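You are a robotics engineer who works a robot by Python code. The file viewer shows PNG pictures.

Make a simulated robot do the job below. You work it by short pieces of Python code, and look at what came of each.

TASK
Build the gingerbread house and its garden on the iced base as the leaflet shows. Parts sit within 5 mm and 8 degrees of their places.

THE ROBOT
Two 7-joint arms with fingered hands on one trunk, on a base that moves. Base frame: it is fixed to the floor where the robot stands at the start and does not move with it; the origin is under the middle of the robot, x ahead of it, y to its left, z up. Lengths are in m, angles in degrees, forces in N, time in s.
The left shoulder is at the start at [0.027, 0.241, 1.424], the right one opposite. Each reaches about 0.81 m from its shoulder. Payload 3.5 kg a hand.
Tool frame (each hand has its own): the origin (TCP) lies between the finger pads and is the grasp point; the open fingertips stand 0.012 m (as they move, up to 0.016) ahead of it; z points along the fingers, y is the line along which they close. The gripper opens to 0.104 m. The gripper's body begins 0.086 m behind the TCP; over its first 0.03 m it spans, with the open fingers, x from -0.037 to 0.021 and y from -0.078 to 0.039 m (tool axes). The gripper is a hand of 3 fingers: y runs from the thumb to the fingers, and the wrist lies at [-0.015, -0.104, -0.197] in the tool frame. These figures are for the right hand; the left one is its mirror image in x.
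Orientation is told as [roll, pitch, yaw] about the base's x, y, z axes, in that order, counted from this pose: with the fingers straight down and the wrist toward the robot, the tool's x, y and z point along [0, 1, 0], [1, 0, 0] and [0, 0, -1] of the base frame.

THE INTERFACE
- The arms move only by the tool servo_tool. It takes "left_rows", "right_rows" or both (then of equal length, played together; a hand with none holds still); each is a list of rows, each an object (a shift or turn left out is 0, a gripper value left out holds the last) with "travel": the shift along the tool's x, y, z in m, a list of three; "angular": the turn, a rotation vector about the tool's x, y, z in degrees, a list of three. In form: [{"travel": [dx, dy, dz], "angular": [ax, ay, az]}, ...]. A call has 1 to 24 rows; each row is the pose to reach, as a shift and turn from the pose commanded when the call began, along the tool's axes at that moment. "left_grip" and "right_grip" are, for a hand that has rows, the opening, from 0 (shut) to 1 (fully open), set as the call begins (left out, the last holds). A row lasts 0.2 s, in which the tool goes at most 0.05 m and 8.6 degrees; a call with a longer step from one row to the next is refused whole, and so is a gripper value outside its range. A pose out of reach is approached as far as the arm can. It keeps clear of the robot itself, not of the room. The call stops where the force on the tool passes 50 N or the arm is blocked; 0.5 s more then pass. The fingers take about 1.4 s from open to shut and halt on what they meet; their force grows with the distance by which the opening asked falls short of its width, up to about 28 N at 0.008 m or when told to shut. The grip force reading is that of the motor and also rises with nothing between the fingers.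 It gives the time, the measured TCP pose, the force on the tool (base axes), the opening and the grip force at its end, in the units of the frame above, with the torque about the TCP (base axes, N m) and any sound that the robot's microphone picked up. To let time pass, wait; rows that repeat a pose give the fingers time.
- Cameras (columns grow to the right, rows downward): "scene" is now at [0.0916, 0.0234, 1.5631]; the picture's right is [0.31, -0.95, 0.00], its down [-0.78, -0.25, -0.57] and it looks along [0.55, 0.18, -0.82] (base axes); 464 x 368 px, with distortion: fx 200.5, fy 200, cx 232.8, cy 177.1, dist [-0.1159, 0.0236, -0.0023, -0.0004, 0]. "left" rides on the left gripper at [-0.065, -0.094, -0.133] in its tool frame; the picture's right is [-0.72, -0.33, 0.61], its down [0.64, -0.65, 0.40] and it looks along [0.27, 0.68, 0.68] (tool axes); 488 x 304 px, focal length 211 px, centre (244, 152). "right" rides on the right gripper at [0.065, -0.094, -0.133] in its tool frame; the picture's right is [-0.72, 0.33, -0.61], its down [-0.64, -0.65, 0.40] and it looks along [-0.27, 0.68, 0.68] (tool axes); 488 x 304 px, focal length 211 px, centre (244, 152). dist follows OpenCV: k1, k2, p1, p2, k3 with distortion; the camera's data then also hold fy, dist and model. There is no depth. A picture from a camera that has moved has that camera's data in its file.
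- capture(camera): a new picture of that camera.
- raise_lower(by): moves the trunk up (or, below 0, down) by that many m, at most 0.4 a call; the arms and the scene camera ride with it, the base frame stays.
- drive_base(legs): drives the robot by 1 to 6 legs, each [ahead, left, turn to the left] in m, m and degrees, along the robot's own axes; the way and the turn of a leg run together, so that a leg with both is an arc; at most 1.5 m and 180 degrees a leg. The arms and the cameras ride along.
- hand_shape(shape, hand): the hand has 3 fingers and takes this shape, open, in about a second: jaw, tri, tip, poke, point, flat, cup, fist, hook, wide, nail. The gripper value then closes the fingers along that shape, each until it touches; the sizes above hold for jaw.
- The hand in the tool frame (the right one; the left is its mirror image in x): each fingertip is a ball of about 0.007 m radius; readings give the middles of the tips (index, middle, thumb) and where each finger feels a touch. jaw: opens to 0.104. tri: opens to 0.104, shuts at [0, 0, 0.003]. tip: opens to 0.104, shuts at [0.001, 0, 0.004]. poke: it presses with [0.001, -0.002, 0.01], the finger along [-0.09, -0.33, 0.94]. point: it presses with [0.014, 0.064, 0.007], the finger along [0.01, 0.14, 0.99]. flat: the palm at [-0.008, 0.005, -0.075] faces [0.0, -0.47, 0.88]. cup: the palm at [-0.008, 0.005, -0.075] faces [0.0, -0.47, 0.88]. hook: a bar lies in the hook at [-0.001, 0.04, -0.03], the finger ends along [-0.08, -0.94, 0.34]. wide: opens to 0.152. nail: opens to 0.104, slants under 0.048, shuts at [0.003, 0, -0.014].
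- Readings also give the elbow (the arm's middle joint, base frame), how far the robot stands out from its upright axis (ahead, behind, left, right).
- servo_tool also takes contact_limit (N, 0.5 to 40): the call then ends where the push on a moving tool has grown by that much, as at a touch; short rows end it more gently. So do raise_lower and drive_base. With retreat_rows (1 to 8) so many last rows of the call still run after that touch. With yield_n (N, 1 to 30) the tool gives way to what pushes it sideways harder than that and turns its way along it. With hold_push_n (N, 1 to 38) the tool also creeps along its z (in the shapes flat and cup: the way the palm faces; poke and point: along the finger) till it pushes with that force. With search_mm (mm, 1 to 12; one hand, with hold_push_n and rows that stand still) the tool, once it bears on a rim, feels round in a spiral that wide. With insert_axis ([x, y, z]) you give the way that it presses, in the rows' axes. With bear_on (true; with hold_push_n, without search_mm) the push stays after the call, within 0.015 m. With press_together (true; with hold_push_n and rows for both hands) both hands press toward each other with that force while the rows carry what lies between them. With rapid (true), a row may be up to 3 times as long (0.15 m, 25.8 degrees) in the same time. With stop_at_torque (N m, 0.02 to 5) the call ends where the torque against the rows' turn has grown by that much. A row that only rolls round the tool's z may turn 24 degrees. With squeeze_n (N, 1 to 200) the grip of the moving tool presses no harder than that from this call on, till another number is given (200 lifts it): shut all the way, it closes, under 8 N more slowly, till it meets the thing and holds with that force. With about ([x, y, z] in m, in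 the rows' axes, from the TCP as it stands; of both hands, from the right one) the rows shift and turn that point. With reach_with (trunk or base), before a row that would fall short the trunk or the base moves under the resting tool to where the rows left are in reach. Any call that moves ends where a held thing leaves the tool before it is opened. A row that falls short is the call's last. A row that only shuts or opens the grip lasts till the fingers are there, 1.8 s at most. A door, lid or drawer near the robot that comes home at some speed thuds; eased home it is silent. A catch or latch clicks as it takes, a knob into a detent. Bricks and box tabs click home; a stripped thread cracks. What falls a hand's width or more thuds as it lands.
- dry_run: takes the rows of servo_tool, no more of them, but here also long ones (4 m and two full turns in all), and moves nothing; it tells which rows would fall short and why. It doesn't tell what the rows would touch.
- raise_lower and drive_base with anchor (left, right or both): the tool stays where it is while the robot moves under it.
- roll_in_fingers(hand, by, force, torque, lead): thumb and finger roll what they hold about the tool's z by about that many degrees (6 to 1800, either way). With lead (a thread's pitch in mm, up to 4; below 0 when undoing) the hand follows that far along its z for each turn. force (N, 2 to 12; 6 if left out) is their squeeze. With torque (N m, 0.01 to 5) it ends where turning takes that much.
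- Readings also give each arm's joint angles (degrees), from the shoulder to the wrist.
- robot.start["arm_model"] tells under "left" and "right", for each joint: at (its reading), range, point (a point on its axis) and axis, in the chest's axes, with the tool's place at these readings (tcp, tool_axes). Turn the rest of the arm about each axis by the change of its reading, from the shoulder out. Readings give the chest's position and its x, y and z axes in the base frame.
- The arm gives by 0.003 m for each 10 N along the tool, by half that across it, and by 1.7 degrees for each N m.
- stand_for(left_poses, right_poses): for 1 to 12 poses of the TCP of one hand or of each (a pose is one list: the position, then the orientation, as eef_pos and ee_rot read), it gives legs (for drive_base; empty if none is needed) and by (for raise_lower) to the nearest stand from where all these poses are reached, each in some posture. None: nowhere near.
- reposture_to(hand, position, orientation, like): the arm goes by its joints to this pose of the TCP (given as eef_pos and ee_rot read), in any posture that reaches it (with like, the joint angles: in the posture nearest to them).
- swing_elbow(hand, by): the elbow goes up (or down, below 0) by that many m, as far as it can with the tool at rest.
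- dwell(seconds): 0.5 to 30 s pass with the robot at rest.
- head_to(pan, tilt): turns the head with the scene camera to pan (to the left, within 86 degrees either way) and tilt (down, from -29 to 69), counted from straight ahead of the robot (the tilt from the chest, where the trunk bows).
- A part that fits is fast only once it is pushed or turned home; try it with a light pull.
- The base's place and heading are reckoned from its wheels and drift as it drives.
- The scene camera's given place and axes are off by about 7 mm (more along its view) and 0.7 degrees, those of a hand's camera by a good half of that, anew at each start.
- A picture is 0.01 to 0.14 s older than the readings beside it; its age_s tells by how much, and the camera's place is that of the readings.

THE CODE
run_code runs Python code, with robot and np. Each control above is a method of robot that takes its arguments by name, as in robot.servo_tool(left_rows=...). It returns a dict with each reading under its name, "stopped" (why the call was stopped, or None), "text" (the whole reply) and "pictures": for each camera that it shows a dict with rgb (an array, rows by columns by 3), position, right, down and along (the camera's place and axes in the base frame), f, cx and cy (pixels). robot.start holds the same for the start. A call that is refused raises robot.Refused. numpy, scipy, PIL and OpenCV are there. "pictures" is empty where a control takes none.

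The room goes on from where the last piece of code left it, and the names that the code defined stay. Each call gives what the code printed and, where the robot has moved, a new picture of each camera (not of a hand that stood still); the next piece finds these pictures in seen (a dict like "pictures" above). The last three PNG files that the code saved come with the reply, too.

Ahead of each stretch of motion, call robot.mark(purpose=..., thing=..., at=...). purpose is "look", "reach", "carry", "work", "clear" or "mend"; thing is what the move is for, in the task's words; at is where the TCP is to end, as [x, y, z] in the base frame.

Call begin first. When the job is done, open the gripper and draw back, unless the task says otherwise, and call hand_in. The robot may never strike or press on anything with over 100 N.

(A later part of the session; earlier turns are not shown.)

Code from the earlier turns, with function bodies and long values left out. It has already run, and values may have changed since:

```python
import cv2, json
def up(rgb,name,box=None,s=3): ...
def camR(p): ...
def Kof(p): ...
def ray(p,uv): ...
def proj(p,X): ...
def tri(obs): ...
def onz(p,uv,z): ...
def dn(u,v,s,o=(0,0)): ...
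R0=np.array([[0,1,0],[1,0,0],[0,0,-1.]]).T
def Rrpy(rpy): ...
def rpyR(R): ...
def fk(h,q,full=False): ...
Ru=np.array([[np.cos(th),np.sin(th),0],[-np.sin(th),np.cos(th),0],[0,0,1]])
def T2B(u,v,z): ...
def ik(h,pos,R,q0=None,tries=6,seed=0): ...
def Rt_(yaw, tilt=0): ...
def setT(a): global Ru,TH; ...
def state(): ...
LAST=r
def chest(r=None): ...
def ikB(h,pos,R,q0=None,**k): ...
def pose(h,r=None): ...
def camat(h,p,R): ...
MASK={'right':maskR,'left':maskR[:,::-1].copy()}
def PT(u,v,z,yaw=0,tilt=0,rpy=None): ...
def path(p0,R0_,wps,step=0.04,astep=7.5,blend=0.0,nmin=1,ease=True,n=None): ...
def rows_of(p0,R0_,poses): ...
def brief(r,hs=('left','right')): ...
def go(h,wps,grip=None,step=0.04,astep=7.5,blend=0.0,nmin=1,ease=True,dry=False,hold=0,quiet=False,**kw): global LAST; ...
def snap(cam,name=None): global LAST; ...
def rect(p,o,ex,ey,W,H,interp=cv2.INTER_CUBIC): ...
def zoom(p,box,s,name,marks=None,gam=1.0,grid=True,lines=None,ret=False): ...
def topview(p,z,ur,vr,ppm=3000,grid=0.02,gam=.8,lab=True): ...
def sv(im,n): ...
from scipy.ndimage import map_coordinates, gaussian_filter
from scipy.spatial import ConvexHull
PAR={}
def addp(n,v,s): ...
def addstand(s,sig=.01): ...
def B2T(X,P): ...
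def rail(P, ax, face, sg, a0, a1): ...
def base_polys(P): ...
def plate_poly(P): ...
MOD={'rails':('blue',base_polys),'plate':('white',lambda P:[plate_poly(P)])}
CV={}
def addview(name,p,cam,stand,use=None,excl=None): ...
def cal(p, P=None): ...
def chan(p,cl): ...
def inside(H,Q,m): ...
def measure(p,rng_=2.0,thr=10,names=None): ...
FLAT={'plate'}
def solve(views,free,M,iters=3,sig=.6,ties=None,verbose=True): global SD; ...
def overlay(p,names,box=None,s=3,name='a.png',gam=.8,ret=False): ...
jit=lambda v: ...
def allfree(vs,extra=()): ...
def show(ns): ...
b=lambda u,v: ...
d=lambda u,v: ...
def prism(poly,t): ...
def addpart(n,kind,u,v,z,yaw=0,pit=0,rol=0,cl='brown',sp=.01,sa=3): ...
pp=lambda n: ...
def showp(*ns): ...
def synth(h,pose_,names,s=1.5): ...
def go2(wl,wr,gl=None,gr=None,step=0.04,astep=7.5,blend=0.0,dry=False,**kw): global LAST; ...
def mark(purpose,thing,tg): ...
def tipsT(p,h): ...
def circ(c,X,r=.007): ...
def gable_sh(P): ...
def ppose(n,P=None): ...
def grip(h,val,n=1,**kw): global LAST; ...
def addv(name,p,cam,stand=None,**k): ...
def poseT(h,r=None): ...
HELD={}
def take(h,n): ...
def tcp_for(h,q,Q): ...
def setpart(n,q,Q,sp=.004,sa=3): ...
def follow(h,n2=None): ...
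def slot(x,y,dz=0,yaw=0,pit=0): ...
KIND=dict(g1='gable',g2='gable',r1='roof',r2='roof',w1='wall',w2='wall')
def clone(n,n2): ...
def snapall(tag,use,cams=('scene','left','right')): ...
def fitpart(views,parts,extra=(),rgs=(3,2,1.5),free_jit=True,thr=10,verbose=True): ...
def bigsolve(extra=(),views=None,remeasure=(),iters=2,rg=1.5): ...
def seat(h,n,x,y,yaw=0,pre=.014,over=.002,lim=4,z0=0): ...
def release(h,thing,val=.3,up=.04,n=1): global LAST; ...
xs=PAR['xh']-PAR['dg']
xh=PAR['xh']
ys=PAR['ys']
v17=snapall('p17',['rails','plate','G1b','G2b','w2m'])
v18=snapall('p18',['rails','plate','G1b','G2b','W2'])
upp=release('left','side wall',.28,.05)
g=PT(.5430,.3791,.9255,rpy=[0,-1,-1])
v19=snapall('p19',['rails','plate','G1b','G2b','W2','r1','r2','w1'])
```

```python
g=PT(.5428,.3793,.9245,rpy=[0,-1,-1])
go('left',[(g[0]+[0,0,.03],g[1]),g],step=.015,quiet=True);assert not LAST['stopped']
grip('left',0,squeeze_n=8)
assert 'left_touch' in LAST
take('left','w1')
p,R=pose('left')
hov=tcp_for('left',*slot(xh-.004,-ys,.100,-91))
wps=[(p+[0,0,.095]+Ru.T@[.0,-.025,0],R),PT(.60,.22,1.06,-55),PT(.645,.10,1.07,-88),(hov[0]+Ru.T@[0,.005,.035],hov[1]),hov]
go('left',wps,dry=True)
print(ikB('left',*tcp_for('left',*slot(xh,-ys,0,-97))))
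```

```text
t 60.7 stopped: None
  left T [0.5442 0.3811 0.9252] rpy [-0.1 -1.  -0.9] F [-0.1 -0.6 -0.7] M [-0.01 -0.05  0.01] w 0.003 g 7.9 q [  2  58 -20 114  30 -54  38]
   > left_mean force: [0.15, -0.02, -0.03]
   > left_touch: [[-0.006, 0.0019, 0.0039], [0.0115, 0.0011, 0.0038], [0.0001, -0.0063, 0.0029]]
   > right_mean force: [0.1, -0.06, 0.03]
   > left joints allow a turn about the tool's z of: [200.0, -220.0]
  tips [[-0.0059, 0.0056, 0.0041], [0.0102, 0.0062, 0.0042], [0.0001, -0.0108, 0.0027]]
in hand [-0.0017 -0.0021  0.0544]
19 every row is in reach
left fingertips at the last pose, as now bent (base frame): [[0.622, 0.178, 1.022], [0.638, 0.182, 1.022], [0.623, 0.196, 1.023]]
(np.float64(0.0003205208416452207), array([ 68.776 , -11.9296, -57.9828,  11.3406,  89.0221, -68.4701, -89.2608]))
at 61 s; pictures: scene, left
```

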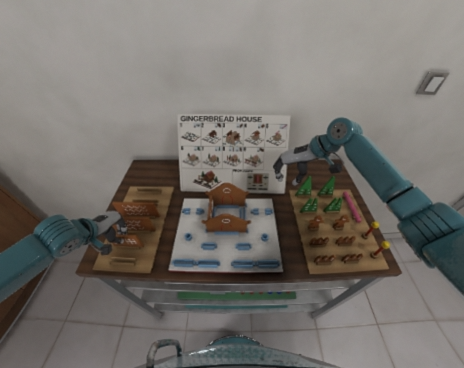

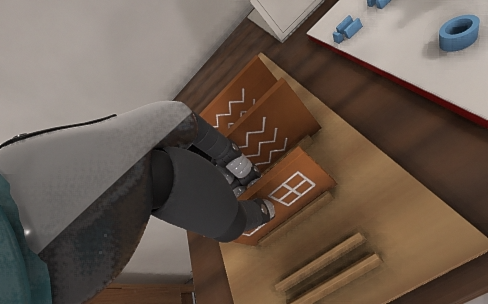

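```python
mark('carry','side wall',tcp_for('left',*slot(xh,-ys,0,-90)))
go('left',(p+[0,0,.02],R),step=.01,ease=False,quiet=True);assert not LAST['stopped']
hov=tcp_for('left',*slot(xh-.004,-ys,.155,-91))
wps=[(p+[0,0,.095]+Ru.T@[.0,-.025,0],R),PT(.60,.22,1.065,-55),PT(.645,.10,1.08,-88),hov]
go('left',wps,step=.035,blend=.6);assert not LAST['stopped']
LAST=robot.raise_lower(by=-.055,anchor='right');brief(LAST);print(LAST['chest position'])
clone('w1','w1h');follow('left','w1h');showp('w1h')
v20=snapall('p20',['rails','plate','G1b','G2b','W2','w1h']);fitpart(v20,['w1h'],rgs=(5,4,3,2,1.5));take('left','w1h');print(slot(xh,-ys)[0])
overlay(CV['p20L'],['w1h','G1b','G2b','W2'],(200,80,430,304),6,'a.png');overlay(CV['p20R'],['w1h','G1b','G2b'],(60,0,300,170),6,'b.png')
```

```text
t 65.7 stopped: None
  left T [0.6515 0.0004 1.0822] rpy [ -0.3  -0.4 -92.3] F [ 0.3 -0.5 -0.9] M [ 0.03 -0.01  0.05] w 0.0022 g 7.9 q [ 69   3 -49  58  76 -83 -50]
   > left_touch: [[-0.0066, 0.0006, 0.0038], [0.0112, 0.0016, 0.0039], [0.0001, -0.0057, 0.0035]]
   > left joints allow a turn about the tool's z of: [20.0, -160.0]
t 67.3 stopped: None
  left T [0.652  0.001  1.0275] rpy [ -0.2  -0.5 -92.3] F [-0.8 -0.1 -0.5] M [ 0.01 -0.01  0.  ] w 0.0022 g 8.0 q [ 65   0 -38  63  66 -89 -50]
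  right T [ 0.7003 -0.1389  1.0191] rpy [-0.1 -0.4 64.9] F [-1.   0.3  0. ] M [-0.03 -0.02  0.  ] w 0.03 g 0.0 q [ 61  28 -38  75  73 -81 -37]
   > left_touch: [[-0.0069, 0.0008, 0.0038], [0.0119, 0.0014, 0.0046], [0.0001, -0.0064, 0.0034]]
[0.1425, 0.0728, 1.2697]
w1h u 650.2(0.0) v 2.6(0.0) z 973.1(0.0) yaw -91.5(0.0) pit 0.2(0.0) rol -0.1(0.0)
{'p20S': {'rails': 139, 'plate': 125, 'G1b': 36, 'G2b': 25, 'W2': 8, 'w1h': 16}, 'p20L': {'rails': 413, 'plate': 184, 'G1b': 140, 'G2b': 55, 'w1h': 82}, 'p20R': {'rails': 328, 'plate': 142, 'G1b': 66, 'G2b': 39, 'W2': 6, 'w1h': 54}}
w1h u 651.1(0.3) v 3.9(0.2) z 973.6(0.2) yaw -91.7(0.2) pit 0.9(0.2) rol -1.3(0.3)
in hand [-0.0009 -0.0033  0.0539]
[0.6552 0.0021 0.8728]
at 67 s; pictures: scene, left, a.png, b.png
```

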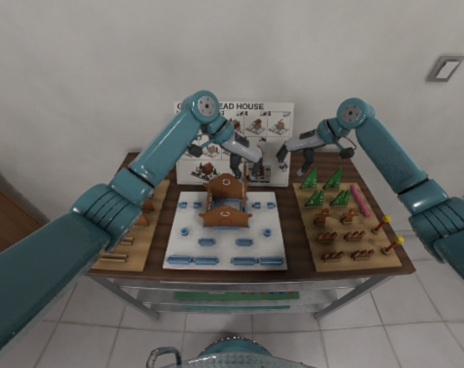

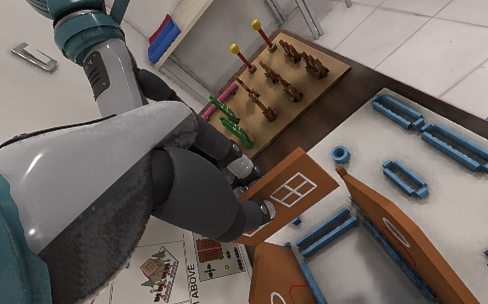

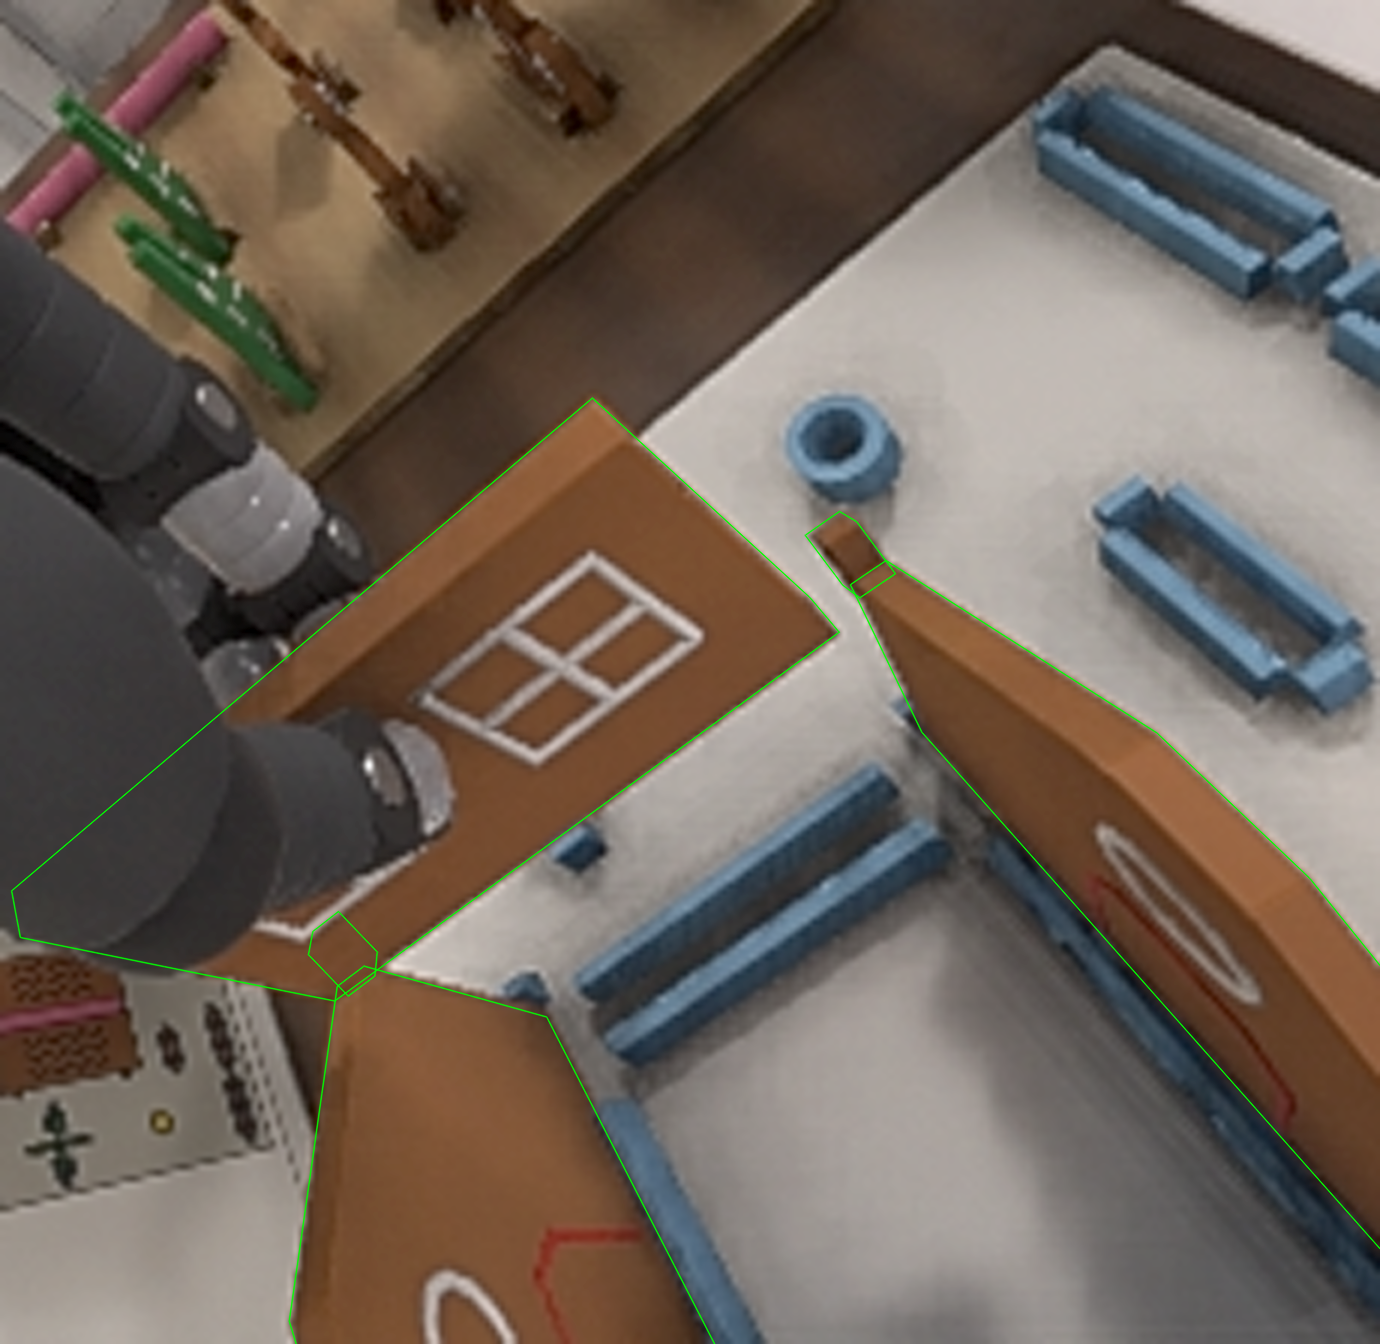

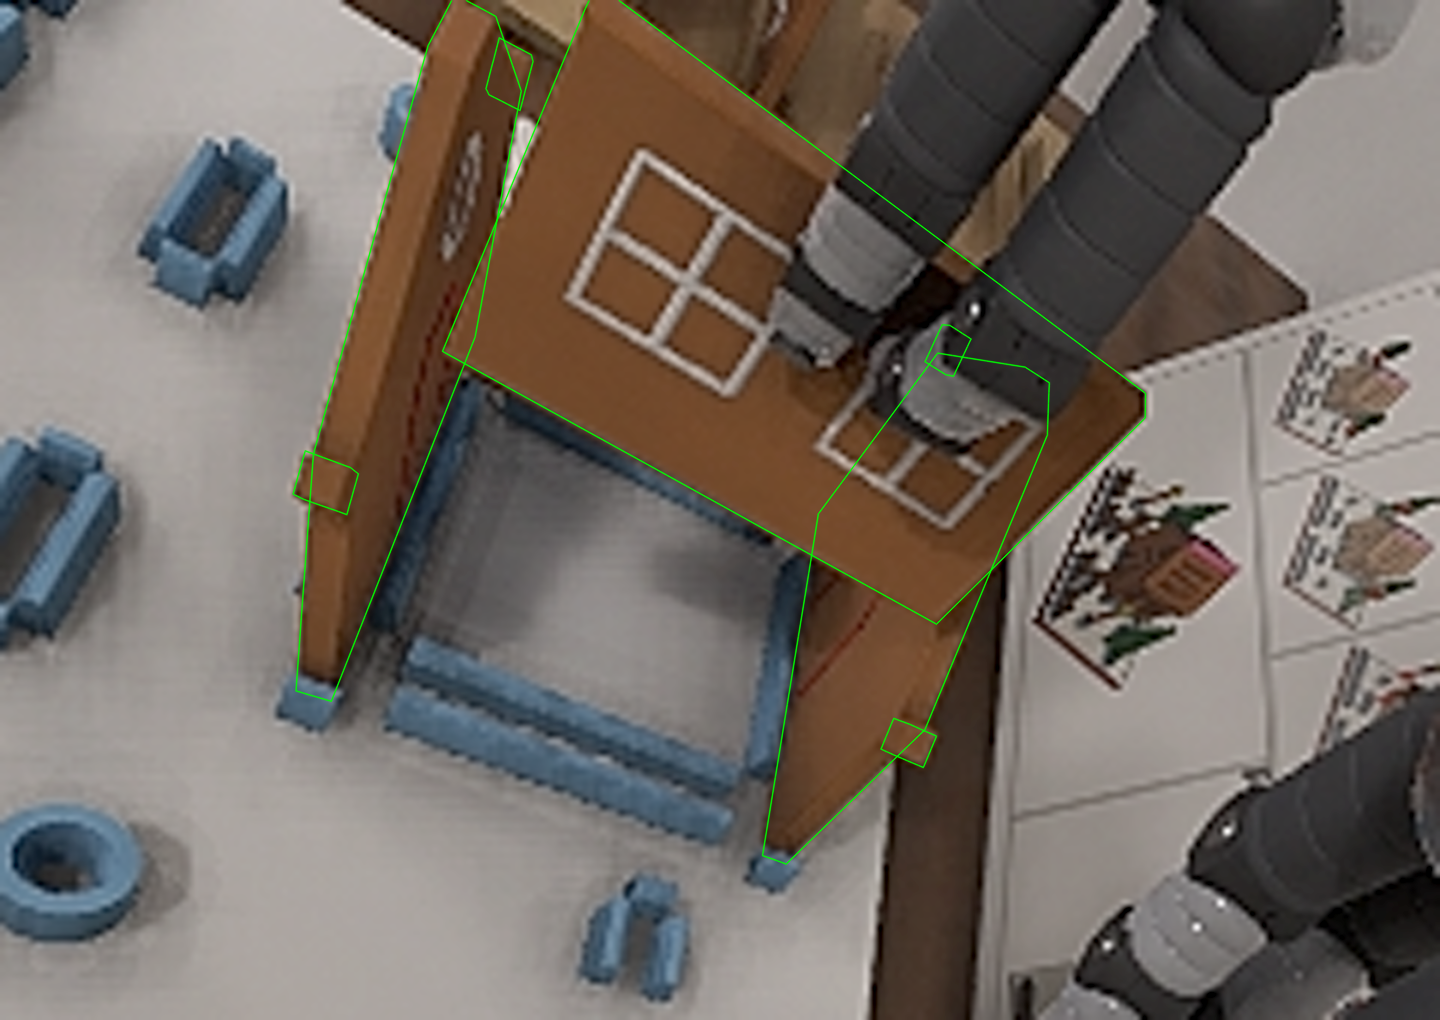

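```python
go('left',[tcp_for('left',*slot(xh-.0045,-ys,.090,-90)),tcp_for('left',*slot(xh-.004,-ys,.070,-90)),tcp_for('left',*slot(xh-.001,-ys,.020,-90))],step=.006,astep=3,ease=False,contact_limit=3)
clone('w1h','w1i');follow('left','w1i');showp('w1i')
v21=snapall('p21',['rails','plate','G1b','G2b','W2','w1i']);fitpart(v21,['w1i'],rgs=(4,3,2,1.5));take('left','w1i');print(slot(xh,-ys)[0])
overlay(CV['p21R'],['w1i','G1b','G2b'],(60,0,300,170),6,'b.png')
```

```text
t 71.0 stopped: None
  left T [ 0.6545 -0.0006  0.9474] rpy [  1.1  -1.5 -91.2] F [ 0.4  0.2 -0.3] M [ 0.   -0.02  0.01] w 0.0002 g 7.8 q [ 58   0 -40  59  63 -80 -57]
   > left_touch: [[-0.0069, 0.0009, 0.0041], [0.0109, 0.0007, 0.0034], [-0.0005, -0.0068, 0.0031]]
   > left joints allow a turn about the tool's z of: [20.0, -110.0]
w1i u 654.7(0.0) v 1.3(0.0) z 893.4(0.0) yaw -90.5(0.0) pit -0.1(0.0) rol 0.0(0.0)
{'p21S': {'rails': 133, 'plate': 123, 'G1b': 34, 'G2b': 16, 'W2': 8, 'w1i': 7}, 'p21L': {'rails': 400, 'G1b': 183, 'G2b': 39, 'w1i': 67}, 'p21R': {'rails': 269, 'plate': 161, 'G1b': 56, 'G2b': 32, 'W2': 15, 'w1i': 41}}
w1i u 656.1(0.3) v 2.8(0.2) z 891.5(0.3) yaw -89.8(0.4) pit 0.5(0.3) rol 2.0(0.4)
in hand [ 0.0004 -0.0049  0.0558]
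[0.6552 0.0021 0.8728]
at 71 s; pictures: scene, left, b.png
```

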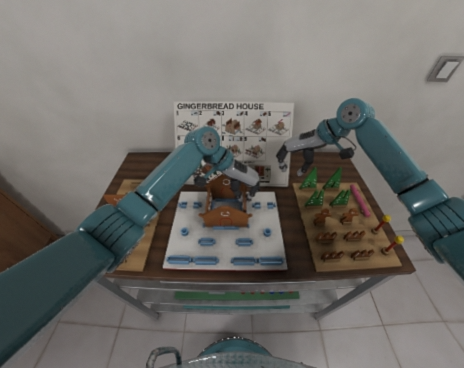

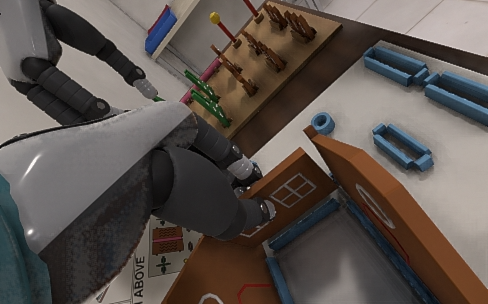

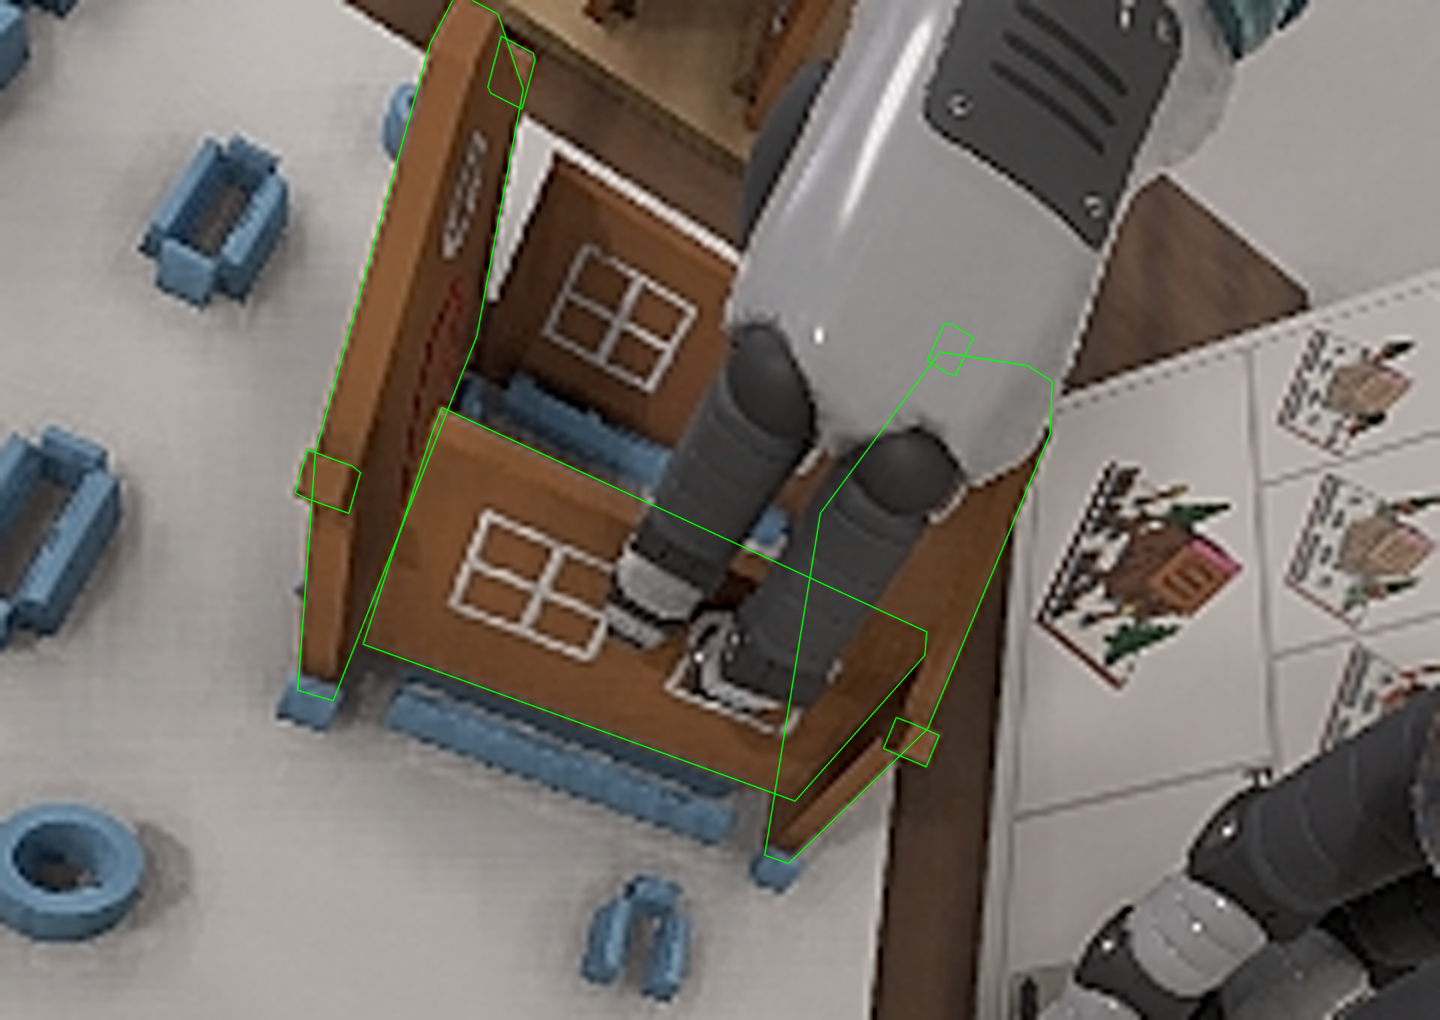

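```python
clone('w1i','W1')
seat('left','W1',xh,-ys,-90,lim=3)
v22=snapall('p22',['rails','plate','G1b','G2b','W2','W1']);fitpart(v22,['W1','G1b']);print(slot(xh,-ys)[0])
overlay(CV['p22R'],['W1','G1b'],(60,0,300,170),6,'b.png')
```

```text
t 73.5 stopped: stopped in row 4 (left hand): the force on the tool changed by as much as was asked; the commanded pose now lies on the row's line, as far along as the tool got
  left T [ 0.6569 -0.0007  0.9296] rpy [ -0.8  -2.1 -91.6] F [-0.2 -0.   0.3] M [0.03 0.02 0.01] w 0.0002 g 8.3 q [ 58  -2 -40  52  65 -79 -61]
   > left_touch: [[-0.0068, 0.0007, 0.004], [0.0108, 0.0011, 0.0037], [0.0004, -0.006, 0.0034]]
   > left joints allow a turn about the tool's z of: [10.0, -120.0]
   > stopped in row 4 (left hand): the force on the tool changed by as much as was asked; the commanded pose now lies on the row's line, as far along as the tool got
part - slot (mm) [1.4195 0.0574 0.8588]
{'p22S': {'rails': 132, 'plate': 122, 'G1b': 33, 'G2b': 15, 'W2': 8, 'W1': 5}, 'p22L': {'rails': 334, 'G1b': 175, 'G2b': 36, 'W1': 27}, 'p22R': {'rails': 280, 'plate': 160, 'G1b': 61, 'G2b': 30, 'W2': 12, 'W1': 40}}
W1 u 655.8(0.5) v 6.4(0.5) z 874.8(0.4) yaw -90.7(0.6) pit 4.9(0.5) rol 0.4(0.6)
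G1b u 600.8(0.1) v 57.2(0.5) z 875.4(0.4) yaw -0.4(0.1) pit -7.4(0.1) rol 0.2(0.3)
[0.6552 0.0021 0.8728]
at 74 s; pictures: scene, left, b.png
```

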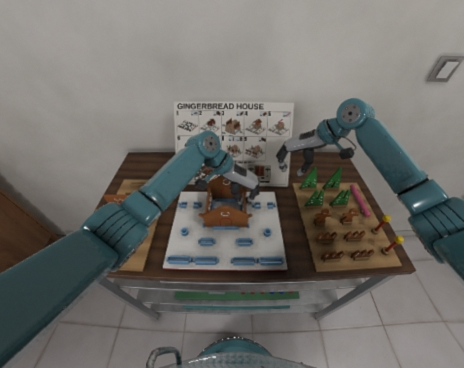

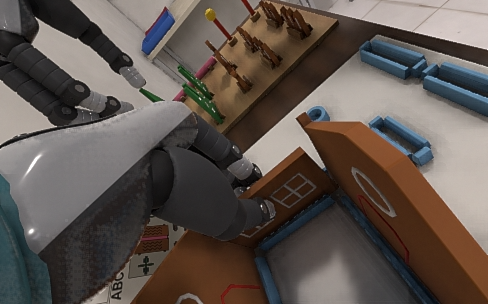

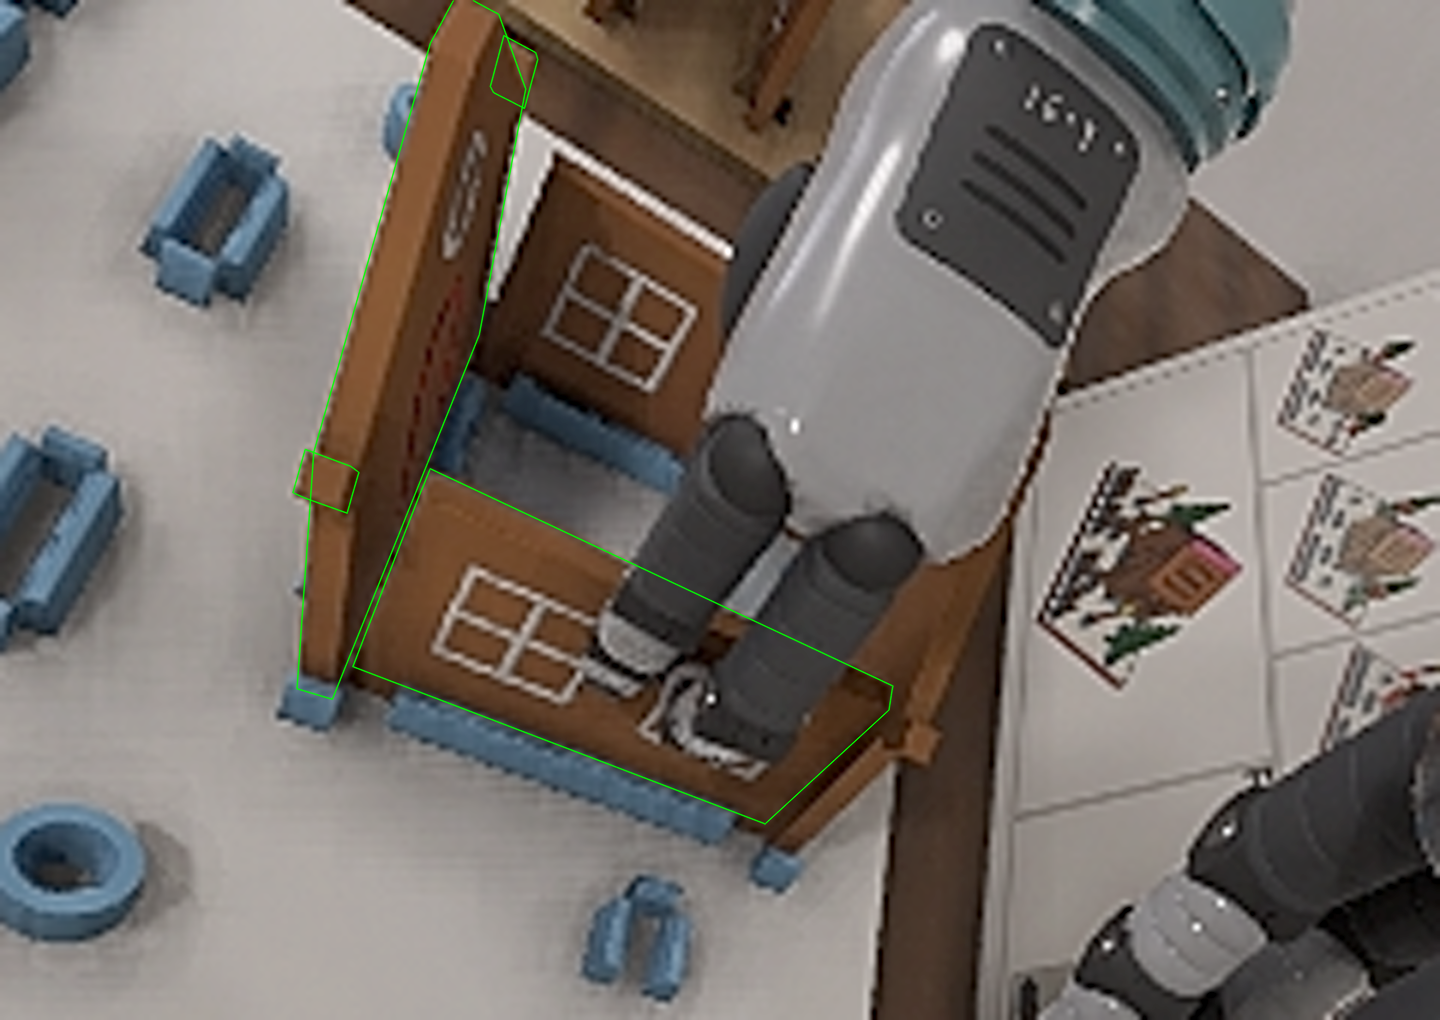

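```python
upp=release('left','side wall',.3,.08)
a=PT(.590,.057,1.018,0);b=PT(.590,.057,.981,0)
mark('mend','gable wall',PT(.6105,.057,.981))
go('left',[upp,PT(.625,.03,1.028,-45),a,b],step=.03,blend=.35);assert not LAST['stopped']
p,R=poseT('left');thumb=(p+R@np.array(LAST['left_fingertips'][2]));print('thumb',thumb)
d=.5952-(thumb[0]+.007);print(d)
go('left',(Ru.T@(p+[d,0,0]),Ru.T@R),step=.004,ease=False,contact_limit=3)
clone('G1','G1c');setpart('G1c',*slot(xs,0,.0015,0,-1),sp=.001,sa=3)
v23=snapall('p23',['rails','plate','G1c','G2b','W2','W1']);fitpart(v23,['G1c'],rgs=(4,3,2,1.5))
overlay(CV['p23R'],['G1c','G2b'],(60,0,300,170),6,'b.png')
```

```text
t 78.9 stopped: None
  left T [0.589  0.0575 0.9796] rpy [ 0.2  0.2 -0.3] F [-0.6  1.1  0.6] M [-0.01 -0.03 -0.01] w 0.0316 g 0.0 q [  51   14  -60  111   16 -102   63]
   > left joints allow a turn about the tool's z of: [220.0, -20.0]
thumb [0.565  0.0572 0.9768]
0.023229938468014577
t 80.5 stopped: None
  left T [0.6125 0.0576 0.9803] rpy [ 0.2  0.3 -0.4] F [-0.   0.6  0.5] M [ 0.03  0.   -0.04] w 0.0316 g 0.0 q [ 53  13 -60 106  17 -99  62]
   > left joints allow a turn about the tool's z of: [160.0, -30.0]
{'p23S': {'rails': 125, 'plate': 107, 'G2b': 10, 'W2': 5, 'W1': 7, 'G1c': 35}, 'p23L': {'rails': 302, 'plate': 162, 'G2b': 40, 'W2': 4, 'W1': 32, 'G1c': 112}, 'p23R': {'rails': 317, 'plate': 170, 'G2b': 44, 'W2': 20, 'W1': 49, 'G1c': 52}}
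G1c u 601.5(0.2) v 56.8(0.4) z 874.4(0.4) yaw -0.4(0.1) pit -0.3(0.1) rol 0.0(0.4)
at 81 s; pictures: scene, left, b.png
```

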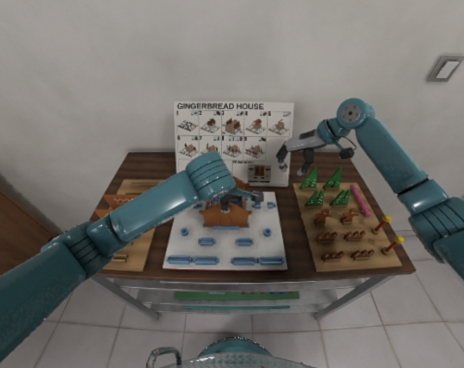

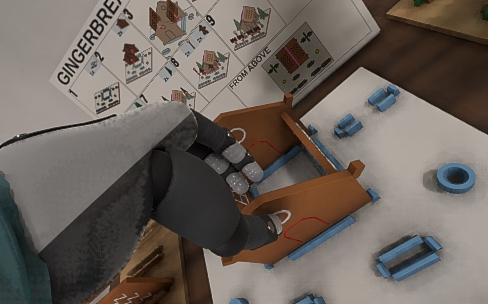

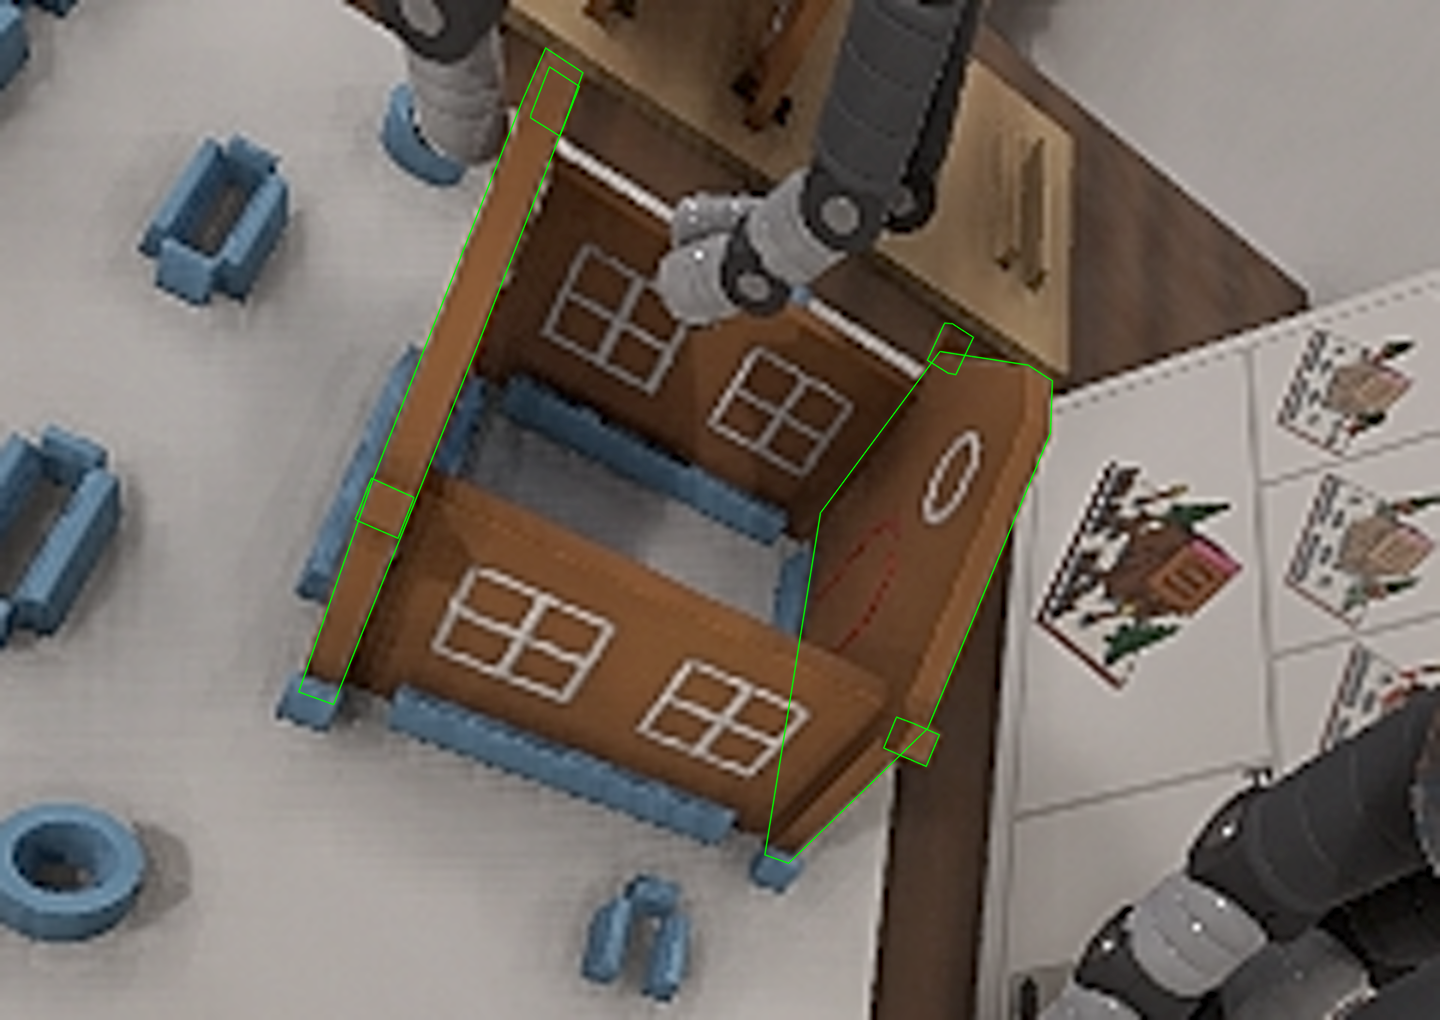

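```python
def measure(p,rng_=2.0,thr=10,names=None):
    c=cal(p);Hh,Ww=p['rgb'].shape[:2];out={};cp=c['position']
    mk=np.zeros((Hh,Ww),np.uint8) if p['cam']=='scene' or p.get('nomask') else cv2.dilate(MASK[p['cam']],np.ones((7,7)))
    for e in p['excl']: cv2.fillPoly(mk,[np.array(e,np.int32)],1)
    use=[n for n in MOD if (p['use'] is None and n in('rails','plate')) or (p['use'] is not None and n in p['use'])]
    allH=[]
    for n in use:
        off=0
        for V in MOD[n][1](PAR):
            if ((V-cp)@c['along']).min()>.02:
                uv=proj(c,V)
                try: hv=ConvexHull(uv).vertices;allH.append((n,off,V,uv,hv,None if n in FLAT else ConvexHull(V).equations))
                except Exception: pass
            off+=len(V)
    def hit(E,D):
        a=D@E[:,:3].T;b=-(E[:,:3]@cp+E[:,3]);t=b/np.where(np.abs(a)<1e-9,1e-9,a)
        t0=np.where(a<0,t,-9).max(1);t1=np.where(a>0,t,9).min(1)
        return np.where(t0<=t1,t0,99)
    for n,off,V,uv,hv,_ in allH:
        if names is not None and n not in names: continue
        cl=MOD[n][0]
        if cl is None: continue
        im=chan(p,cl)
        for a,b in zip(hv,np.roll(hv,-1)):
            ln=np.linalg.norm(uv[b]-uv[a])
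            if ln<2.0 or ln>3000: continue
            k=max(1,int(ln/2.5));s=(np.arange(k)+.5)/k
            if ln>6: s=s[(s*ln>1.5)&((1-s)*ln>1.5)]
            if not len(s): continue
            X=V[a]+s[:,None]*(V[b]-V[a]);Q=proj(c,X).reshape(-1,2);tn=proj(c,X+1e-3*(V[b]-V[a])).reshape(-1,2)-Q
            tn/=np.linalg.norm(tn,axis=1)[:,None];nr=np.c_[tn[:,1],-tn[:,0]]
            ok=(Q[:,0]>3)&(Q[:,0]<Ww-4)&(Q[:,1]>3)&(Q[:,1]<Hh-4)
            if not ok.any(): continue
            s,Q,nr,X=s[ok],Q[ok],nr[ok],X[ok]
            ok=mk[Q[:,1].astype(int),Q[:,0].astype(int)]==0
            dist=np.linalg.norm(X-cp,axis=1);Ds=[ray(c,Q+nr*o).reshape(-1,3) for o in(-1.5,0,1.5)]
            for n2,off2,V2,uv2,hv2,E in allH:
                if V2 is V or E is None: continue
                if uv2[:,0].min()>Q[:,0].max()+4 or uv2[:,0].max()<Q[:,0].min()-4 or uv2[:,1].min()>Q[:,1].max()+4 or uv2[:,1].max()<Q[:,1].min()-4: continue
                T=[hit(E,D) for D in Ds]
                ok&=np.min(T,0)>dist
                if MOD[n2][0]==cl: ok&=T[2]>50
            if not ok.any(): continue
            s,Q,nr=s[ok],Q[ok],nr[ok];d=np.arange(-rng_-.5,rng_+.51,.25)
            G=Q[:,None]+d[None,:,None]*nr[:,None]
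            f=lambda G:map_coordinates(im,[G[...,1],G[...,0]],order=1,mode='nearest')
            g=f(G-.6*nr[:,None])-f(G+.6*nr[:,None]);i=g.argmax(1);gm=g.max(1)
            w=np.clip(g-.6*gm[:,None],0,None)*(np.abs(d[None]-d[i][:,None])<1.3);dd=(w*d).sum(1)/(w.sum(1)+1e-9)
            ok=(gm>thr)&(i>1)&(i<len(d)-2)
            for j in np.where(ok)[0]: out.setdefault(n,[]).append([off+a,off+b,s[j],*(Q[j]+dd[j]*nr[j]),*nr[j]])
    return {n:np.array(v) for n,v in out.items()}
setpart('W1',*slot(xh,-ys,.001,-90),sp=.001,sa=3);setpart('W2',*slot(xh,ys,.001,-90),sp=.001,sa=3)
fitpart(v23,['G1c','G2b','W1','W2'],thr=6)
overlay(CV['p23L'],['G1c','G2b','W1','W2'],(200,80,400,304),6,'a.png')
def roofpose(side,al=40.,ds=0.,dn_=0.,du=0.):
    # side +1 left, -1 right; hinge at the underside's lower corner; ds up the slope, dn_ off it
    a0=np.radians(40);a=np.radians(al);y=.0652-ds*np.cos(a0)+dn_*np.sin(a0);z=.0733+.0015+ds*np.sin(a0)+dn_*np.cos(a0)
    y+=.0035*np.sin(a);z+=.0035*np.cos(a)
    return slot(xh+.0005+du,side*y,z,-90,side*(90-al))
HELD['left']=('r2',np.array([0,0,.062]),R0.T)
for a in[(-1,40),(-1,40,.01,.02),(1,58),(1,58,0,.02),(1,50)]:
    t_=tcp_for('left',*roofpose(*a));print(a,Ru@t_[0],rpyR(Ru@t_[1]),*ikB('left',*t_,q0=[58,0,-40,59,63,-80,-57]))
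```

```text
{'p23S': {'rails': 183, 'plate': 105, 'G2b': 13, 'W2': 4, 'W1': 5, 'G1c': 28}, 'p23L': {'rails': 358, 'plate': 162, 'G2b': 47, 'W1': 13, 'G1c': 83}, 'p23R': {'rails': 333, 'plate': 171, 'G2b': 40, 'W2': 20, 'W1': 27, 'G1c': 44}}
G1c u 601.1(0.2) v 56.6(0.4) z 874.1(0.4) yaw -0.3(0.1) pit -0.0(0.2) rol -0.1(0.3)
G2b u 710.5(0.8) v 57.0(0.6) z 874.4(0.4) yaw 0.1(0.5) pit -0.0(0.5) rol -0.0(0.5)
W1 u 655.2(1.0) v 2.2(0.8) z 874.1(0.6) yaw -90.2(1.0) pit 0.2(0.7) rol -0.3(1.3)
W2 u 655.8(1.0) v 112.4(0.9) z 873.5(0.7) yaw -90.4(2.2) pit -0.1(1.1) rol -0.1(1.6)
(-1, 40) [0.6559 0.0373 0.9901] [  0.     -50.     -90.3388] 3.1212248965706814e-05 [ 45.9538   5.2527 -15.7394  51.7064 100.99   -81.7164 -88.4335]
(-1, 40, 0.01, 0.02) [0.6558 0.0321 1.0119] [  0.     -50.     -90.3388] 1.4161734718756418e-05 [ 45.8659   5.1457 -15.4024  56.3815 100.0027 -81.0652 -83.8042]
(1, 58) [0.6562 0.0926 1.002 ] [  0.      32.     -90.3388] 3.24249658190931e-05 [  71.7565    0.69    -52.7126   59.0858   53.5795 -102.4603  -44.9743]
(1, 58, 0, 0.02) [0.6563 0.1054 1.0174] [  0.      32.     -90.3388] 2.495468075521801e-05 [  72.5105    2.6702  -51.7198   61.678    54.6924 -104.7733  -44.8047]
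(1, 50) [0.6562 0.0853 0.9974] [  0.      40.     -90.3388] 0.00012719408187042108 [  74.4517   -4.9749  -57.3957   50.9047   49.9377 -103.34    -45.0163]
at 81 s; pictures: a.png
```

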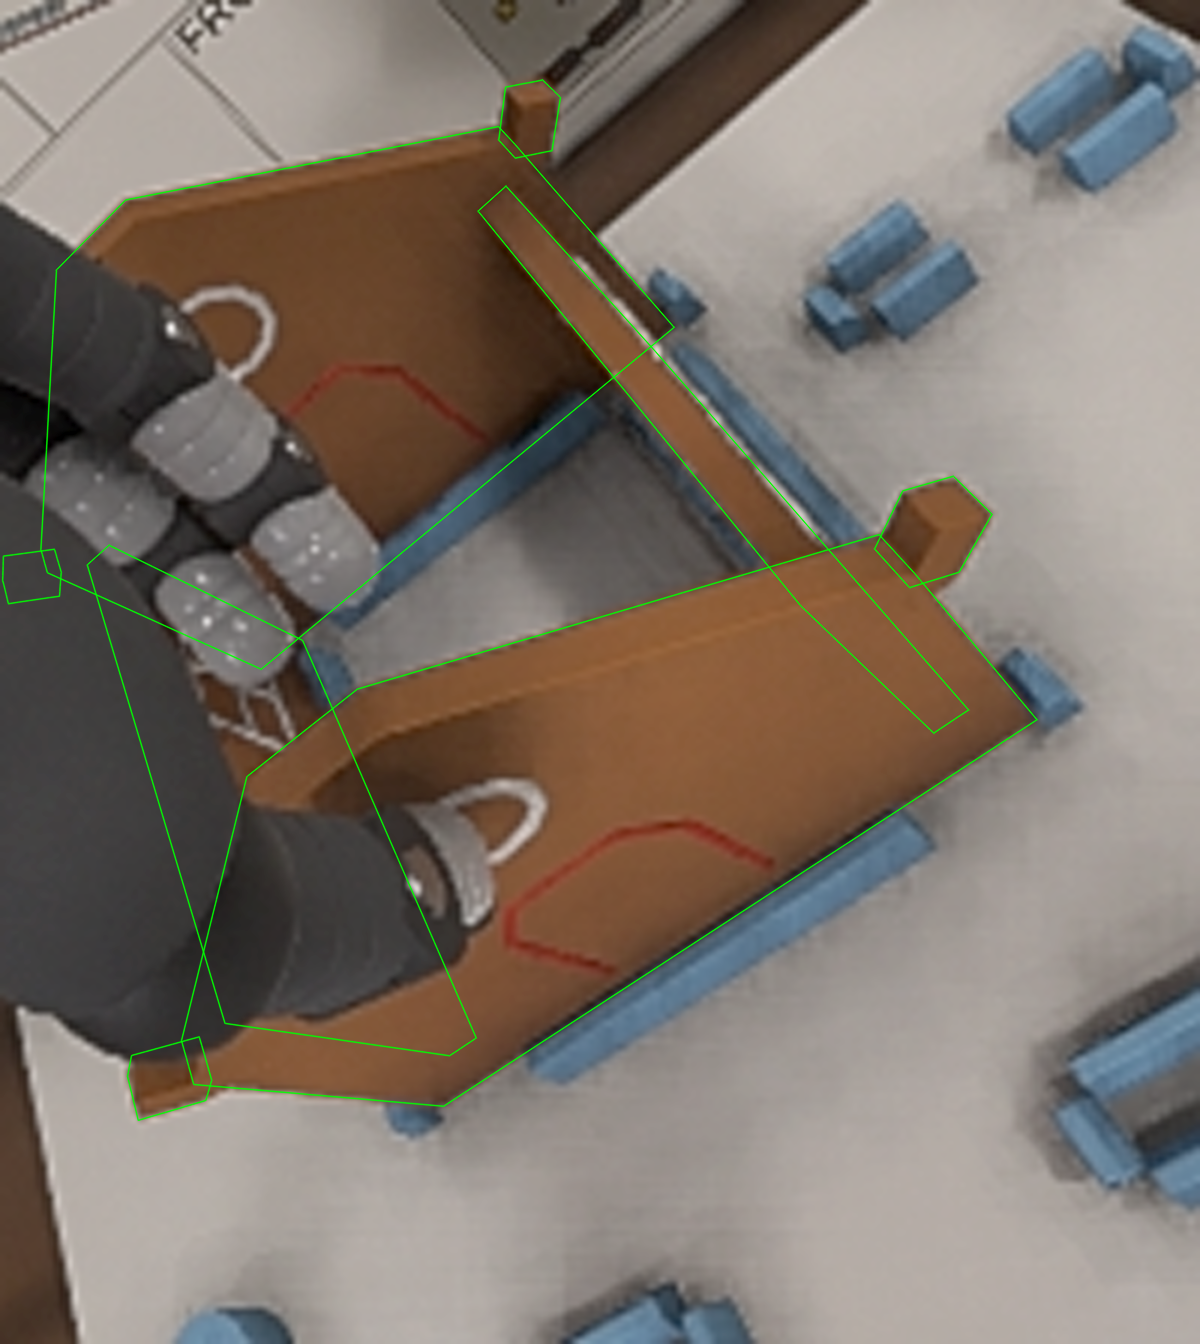

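```python
HELD.pop('left')
p,R=pose('left')
g=PT(.6028,.3791,.9325,rpy=[0,-.5,-.5])
mark('reach','roof panel',g)
go('left',[(p+Ru.T@[-.005,0,.012],R),(p+Ru.T@[-.005,0,.045],R),PT(.605,.16,1.025,0),PT(.603,.36,.995,0),(g[0]+[0,0,.035],g[1])],step=.035,blend=.3)
assert not LAST['stopped']
v24=snapall('p24',['rails','plate','G1c','G2b','W2','W1','r1','r2'])
fitpart(v24,['r2','r1','G1c','G2b'])
go('left',[(g[0]+[0,0,.025],g[1]),g],step=.012,quiet=True);assert not LAST['stopped']
grip('left',0,squeeze_n=9)
```

```text
t 83.3 stopped: None
  left T [0.6004 0.3801 0.9667] rpy [-0.1 -0.6 -0.5] F [-0.2 -0.3 -0.2] M [0.   0.   0.02] w 0.0316 g 0.1 q [ 29  65 -32 115  44 -64  40]
   > left joints allow a turn about the tool's z of: [190.0, -130.0]
{'p24S': {'rails': 160, 'plate': 120, 'r1': 13, 'r2': 12, 'G2b': 19, 'W2': 8, 'W1': 8, 'G1c': 24}, 'p24L': {'rails': 90, 'r1': 29, 'r2': 56, 'G2b': 1}, 'p24R': {'rails': 346, 'plate': 178, 'r1': 11, 'G2b': 43, 'W2': 27, 'W1': 26, 'G1c': 53}}
r2 u 602.4(0.6) v 379.6(0.4) z -0.0(0.2) yaw 0.0(0.3) pit -0.2(0.5) rol -0.0(0.1)
r1 u 662.8(1.2) v 379.8(0.4) z -0.0(0.2) yaw -0.0(0.7) pit -0.5(0.8) rol -0.0(0.1)
G1c u 600.7(0.7) v 57.3(0.9) z 874.7(0.7) yaw -0.2(0.4) pit 0.3(0.3) rol 0.4(0.9)
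G2b u 711.3(1.0) v 58.9(1.8) z 873.4(1.0) yaw 0.1(0.5) pit -0.0(0.5) rol 0.4(0.8)
t 86.3 stopped: None
  left T [0.6036 0.3772 0.9339] rpy [ 0.  -0.6 -0.3] F [-0.4 -0.6  0.5] M [ 0.03 -0.04 -0.01] w 0.0038 g 8.8 q [ 26  63 -34 112  40 -61  40]
   > left_mean force: [-0.1, 0.15, 0.19]
   > left_touch: [[-0.0059, 0.0025, 0.004], [0.0112, 0.002, 0.0035], [-0.0007, -0.0059, 0.0033]]
   > right_mean force: [-0.06, -0.02, 0.17]
   > left joints allow a turn about the tool's z of: [190.0, -70.0]
  tips [[-0.0067, 0.0071, 0.0041], [0.0113, 0.0067, 0.0043], [0.0, -0.0096, 0.0035]]
at 86 s; pictures: scene, left
```

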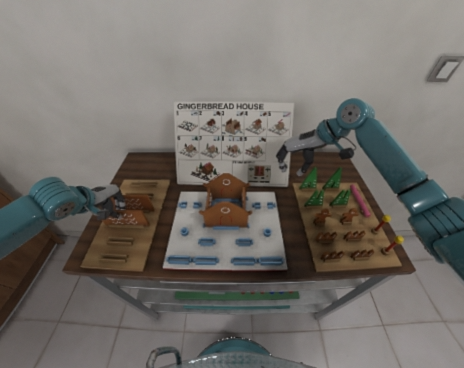

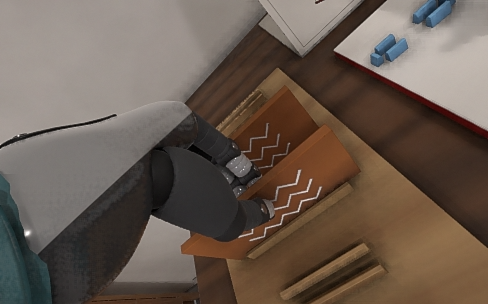

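```python
take('left','r2');p,R=pose('left')
hov=tcp_for('left',*roofpose(-1,41,.008,.02))
wps=[(p+[0,0,.095]+Ru.T@[.0,-.015,0],R),PT(.635,.23,1.065,-50,-20),PT(.656,.09,1.07,-88,-45),(hov[0]+[0,0,.03],hov[1]),hov]
print(rpyR(Ru@wps[2][1]),rpyR(Ru@hov[1]))
go('left',wps,dry=True)
```

```text
in hand [ 0.0024 -0.0019  0.0631]
[ -0. -45. -88.] [  0.3833 -49.4148 -90.8302]
19 every row is in reach
left fingertips at the last pose, as now bent (base frame): [[0.615, 0.206, 1.015], [0.632, 0.21, 1.015], [0.618, 0.219, 1.002]]
at 86 s; pictures: scene
```

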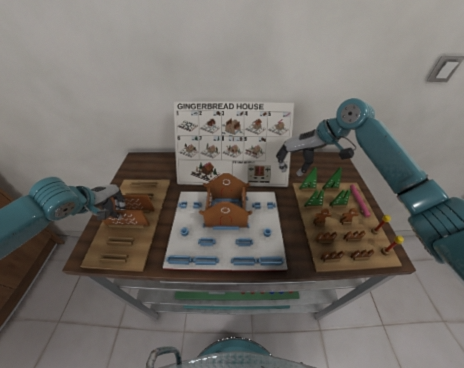

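```python
mark('carry','roof panel',tcp_for('left',*roofpose(-1)))
go('left',(p+[0,0,.02],R),step=.01,ease=False,quiet=True);assert not LAST['stopped']
go('left',wps,step=.033,astep=7,blend=.5)
clone('r2','r2h');follow('left','r2h');showp('r2h')
H4=['rails','plate','G1c','G2b','W2','W1']
v25=snapall('p25',H4+['r2h']);fitpart(v25,['r2h'],rgs=(6,4,3,2,1.5));take('left','r2h');print(roofpose(-1,41,.008,.02)[0])
overlay(CV['p25L'],['r2h','G1c','G2b'],(160,60,430,304),5,'a.png');overlay(CV['p25R'],['r2h','G1c','G2b'],(40,0,320,170),5,'b.png');overlay(CV['p25S'],['r2h','G1c','G2b'],(170,145,280,245),9,'c.png')
```

```text
t 91.7 stopped: None
  left T [0.653  0.0279 1.0122] rpy [  0.2 -49.3 -90.6] F [0.9 0.3 0.3] M [-0.06 -0.01 -0.01] w 0.0029 g 9.0 q [ 49  13 -32  58 115 -72 -86]
   > left_touch: [[-0.0062, 0.0021, 0.0039], [0.0114, 0.0009, 0.0027], [0.0001, -0.0057, 0.0029]]
   > left joints allow a turn about the tool's z of: [30.0, -50.0]
r2h u 655.1(0.0) v -18.7(0.0) z 969.6(0.0) yaw -90.1(0.0) pit -48.9(0.0) rol -0.2(0.0)
{'p25S': {'rails': 165, 'plate': 118, 'G2b': 3, 'W2': 8, 'G1c': 18, 'r2h': 16}, 'p25L': {'rails': 89, 'G2b': 24, 'W1': 17, 'G1c': 87, 'r2h': 82}, 'p25R': {'rails': 280, 'plate': 139, 'G2b': 13, 'W1': 2, 'G1c': 14, 'r2h': 99}}
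r2h u 656.2(0.2) v -15.1(0.3) z 967.7(0.3) yaw -84.4(0.3) pit -44.8(0.3) rol -2.8(0.2)
in hand [ 0.0035 -0.0057  0.0616]
[ 0.6556 -0.0169  0.9707]
at 92 s; pictures: scene, left, a.png, b.png, c.png
```

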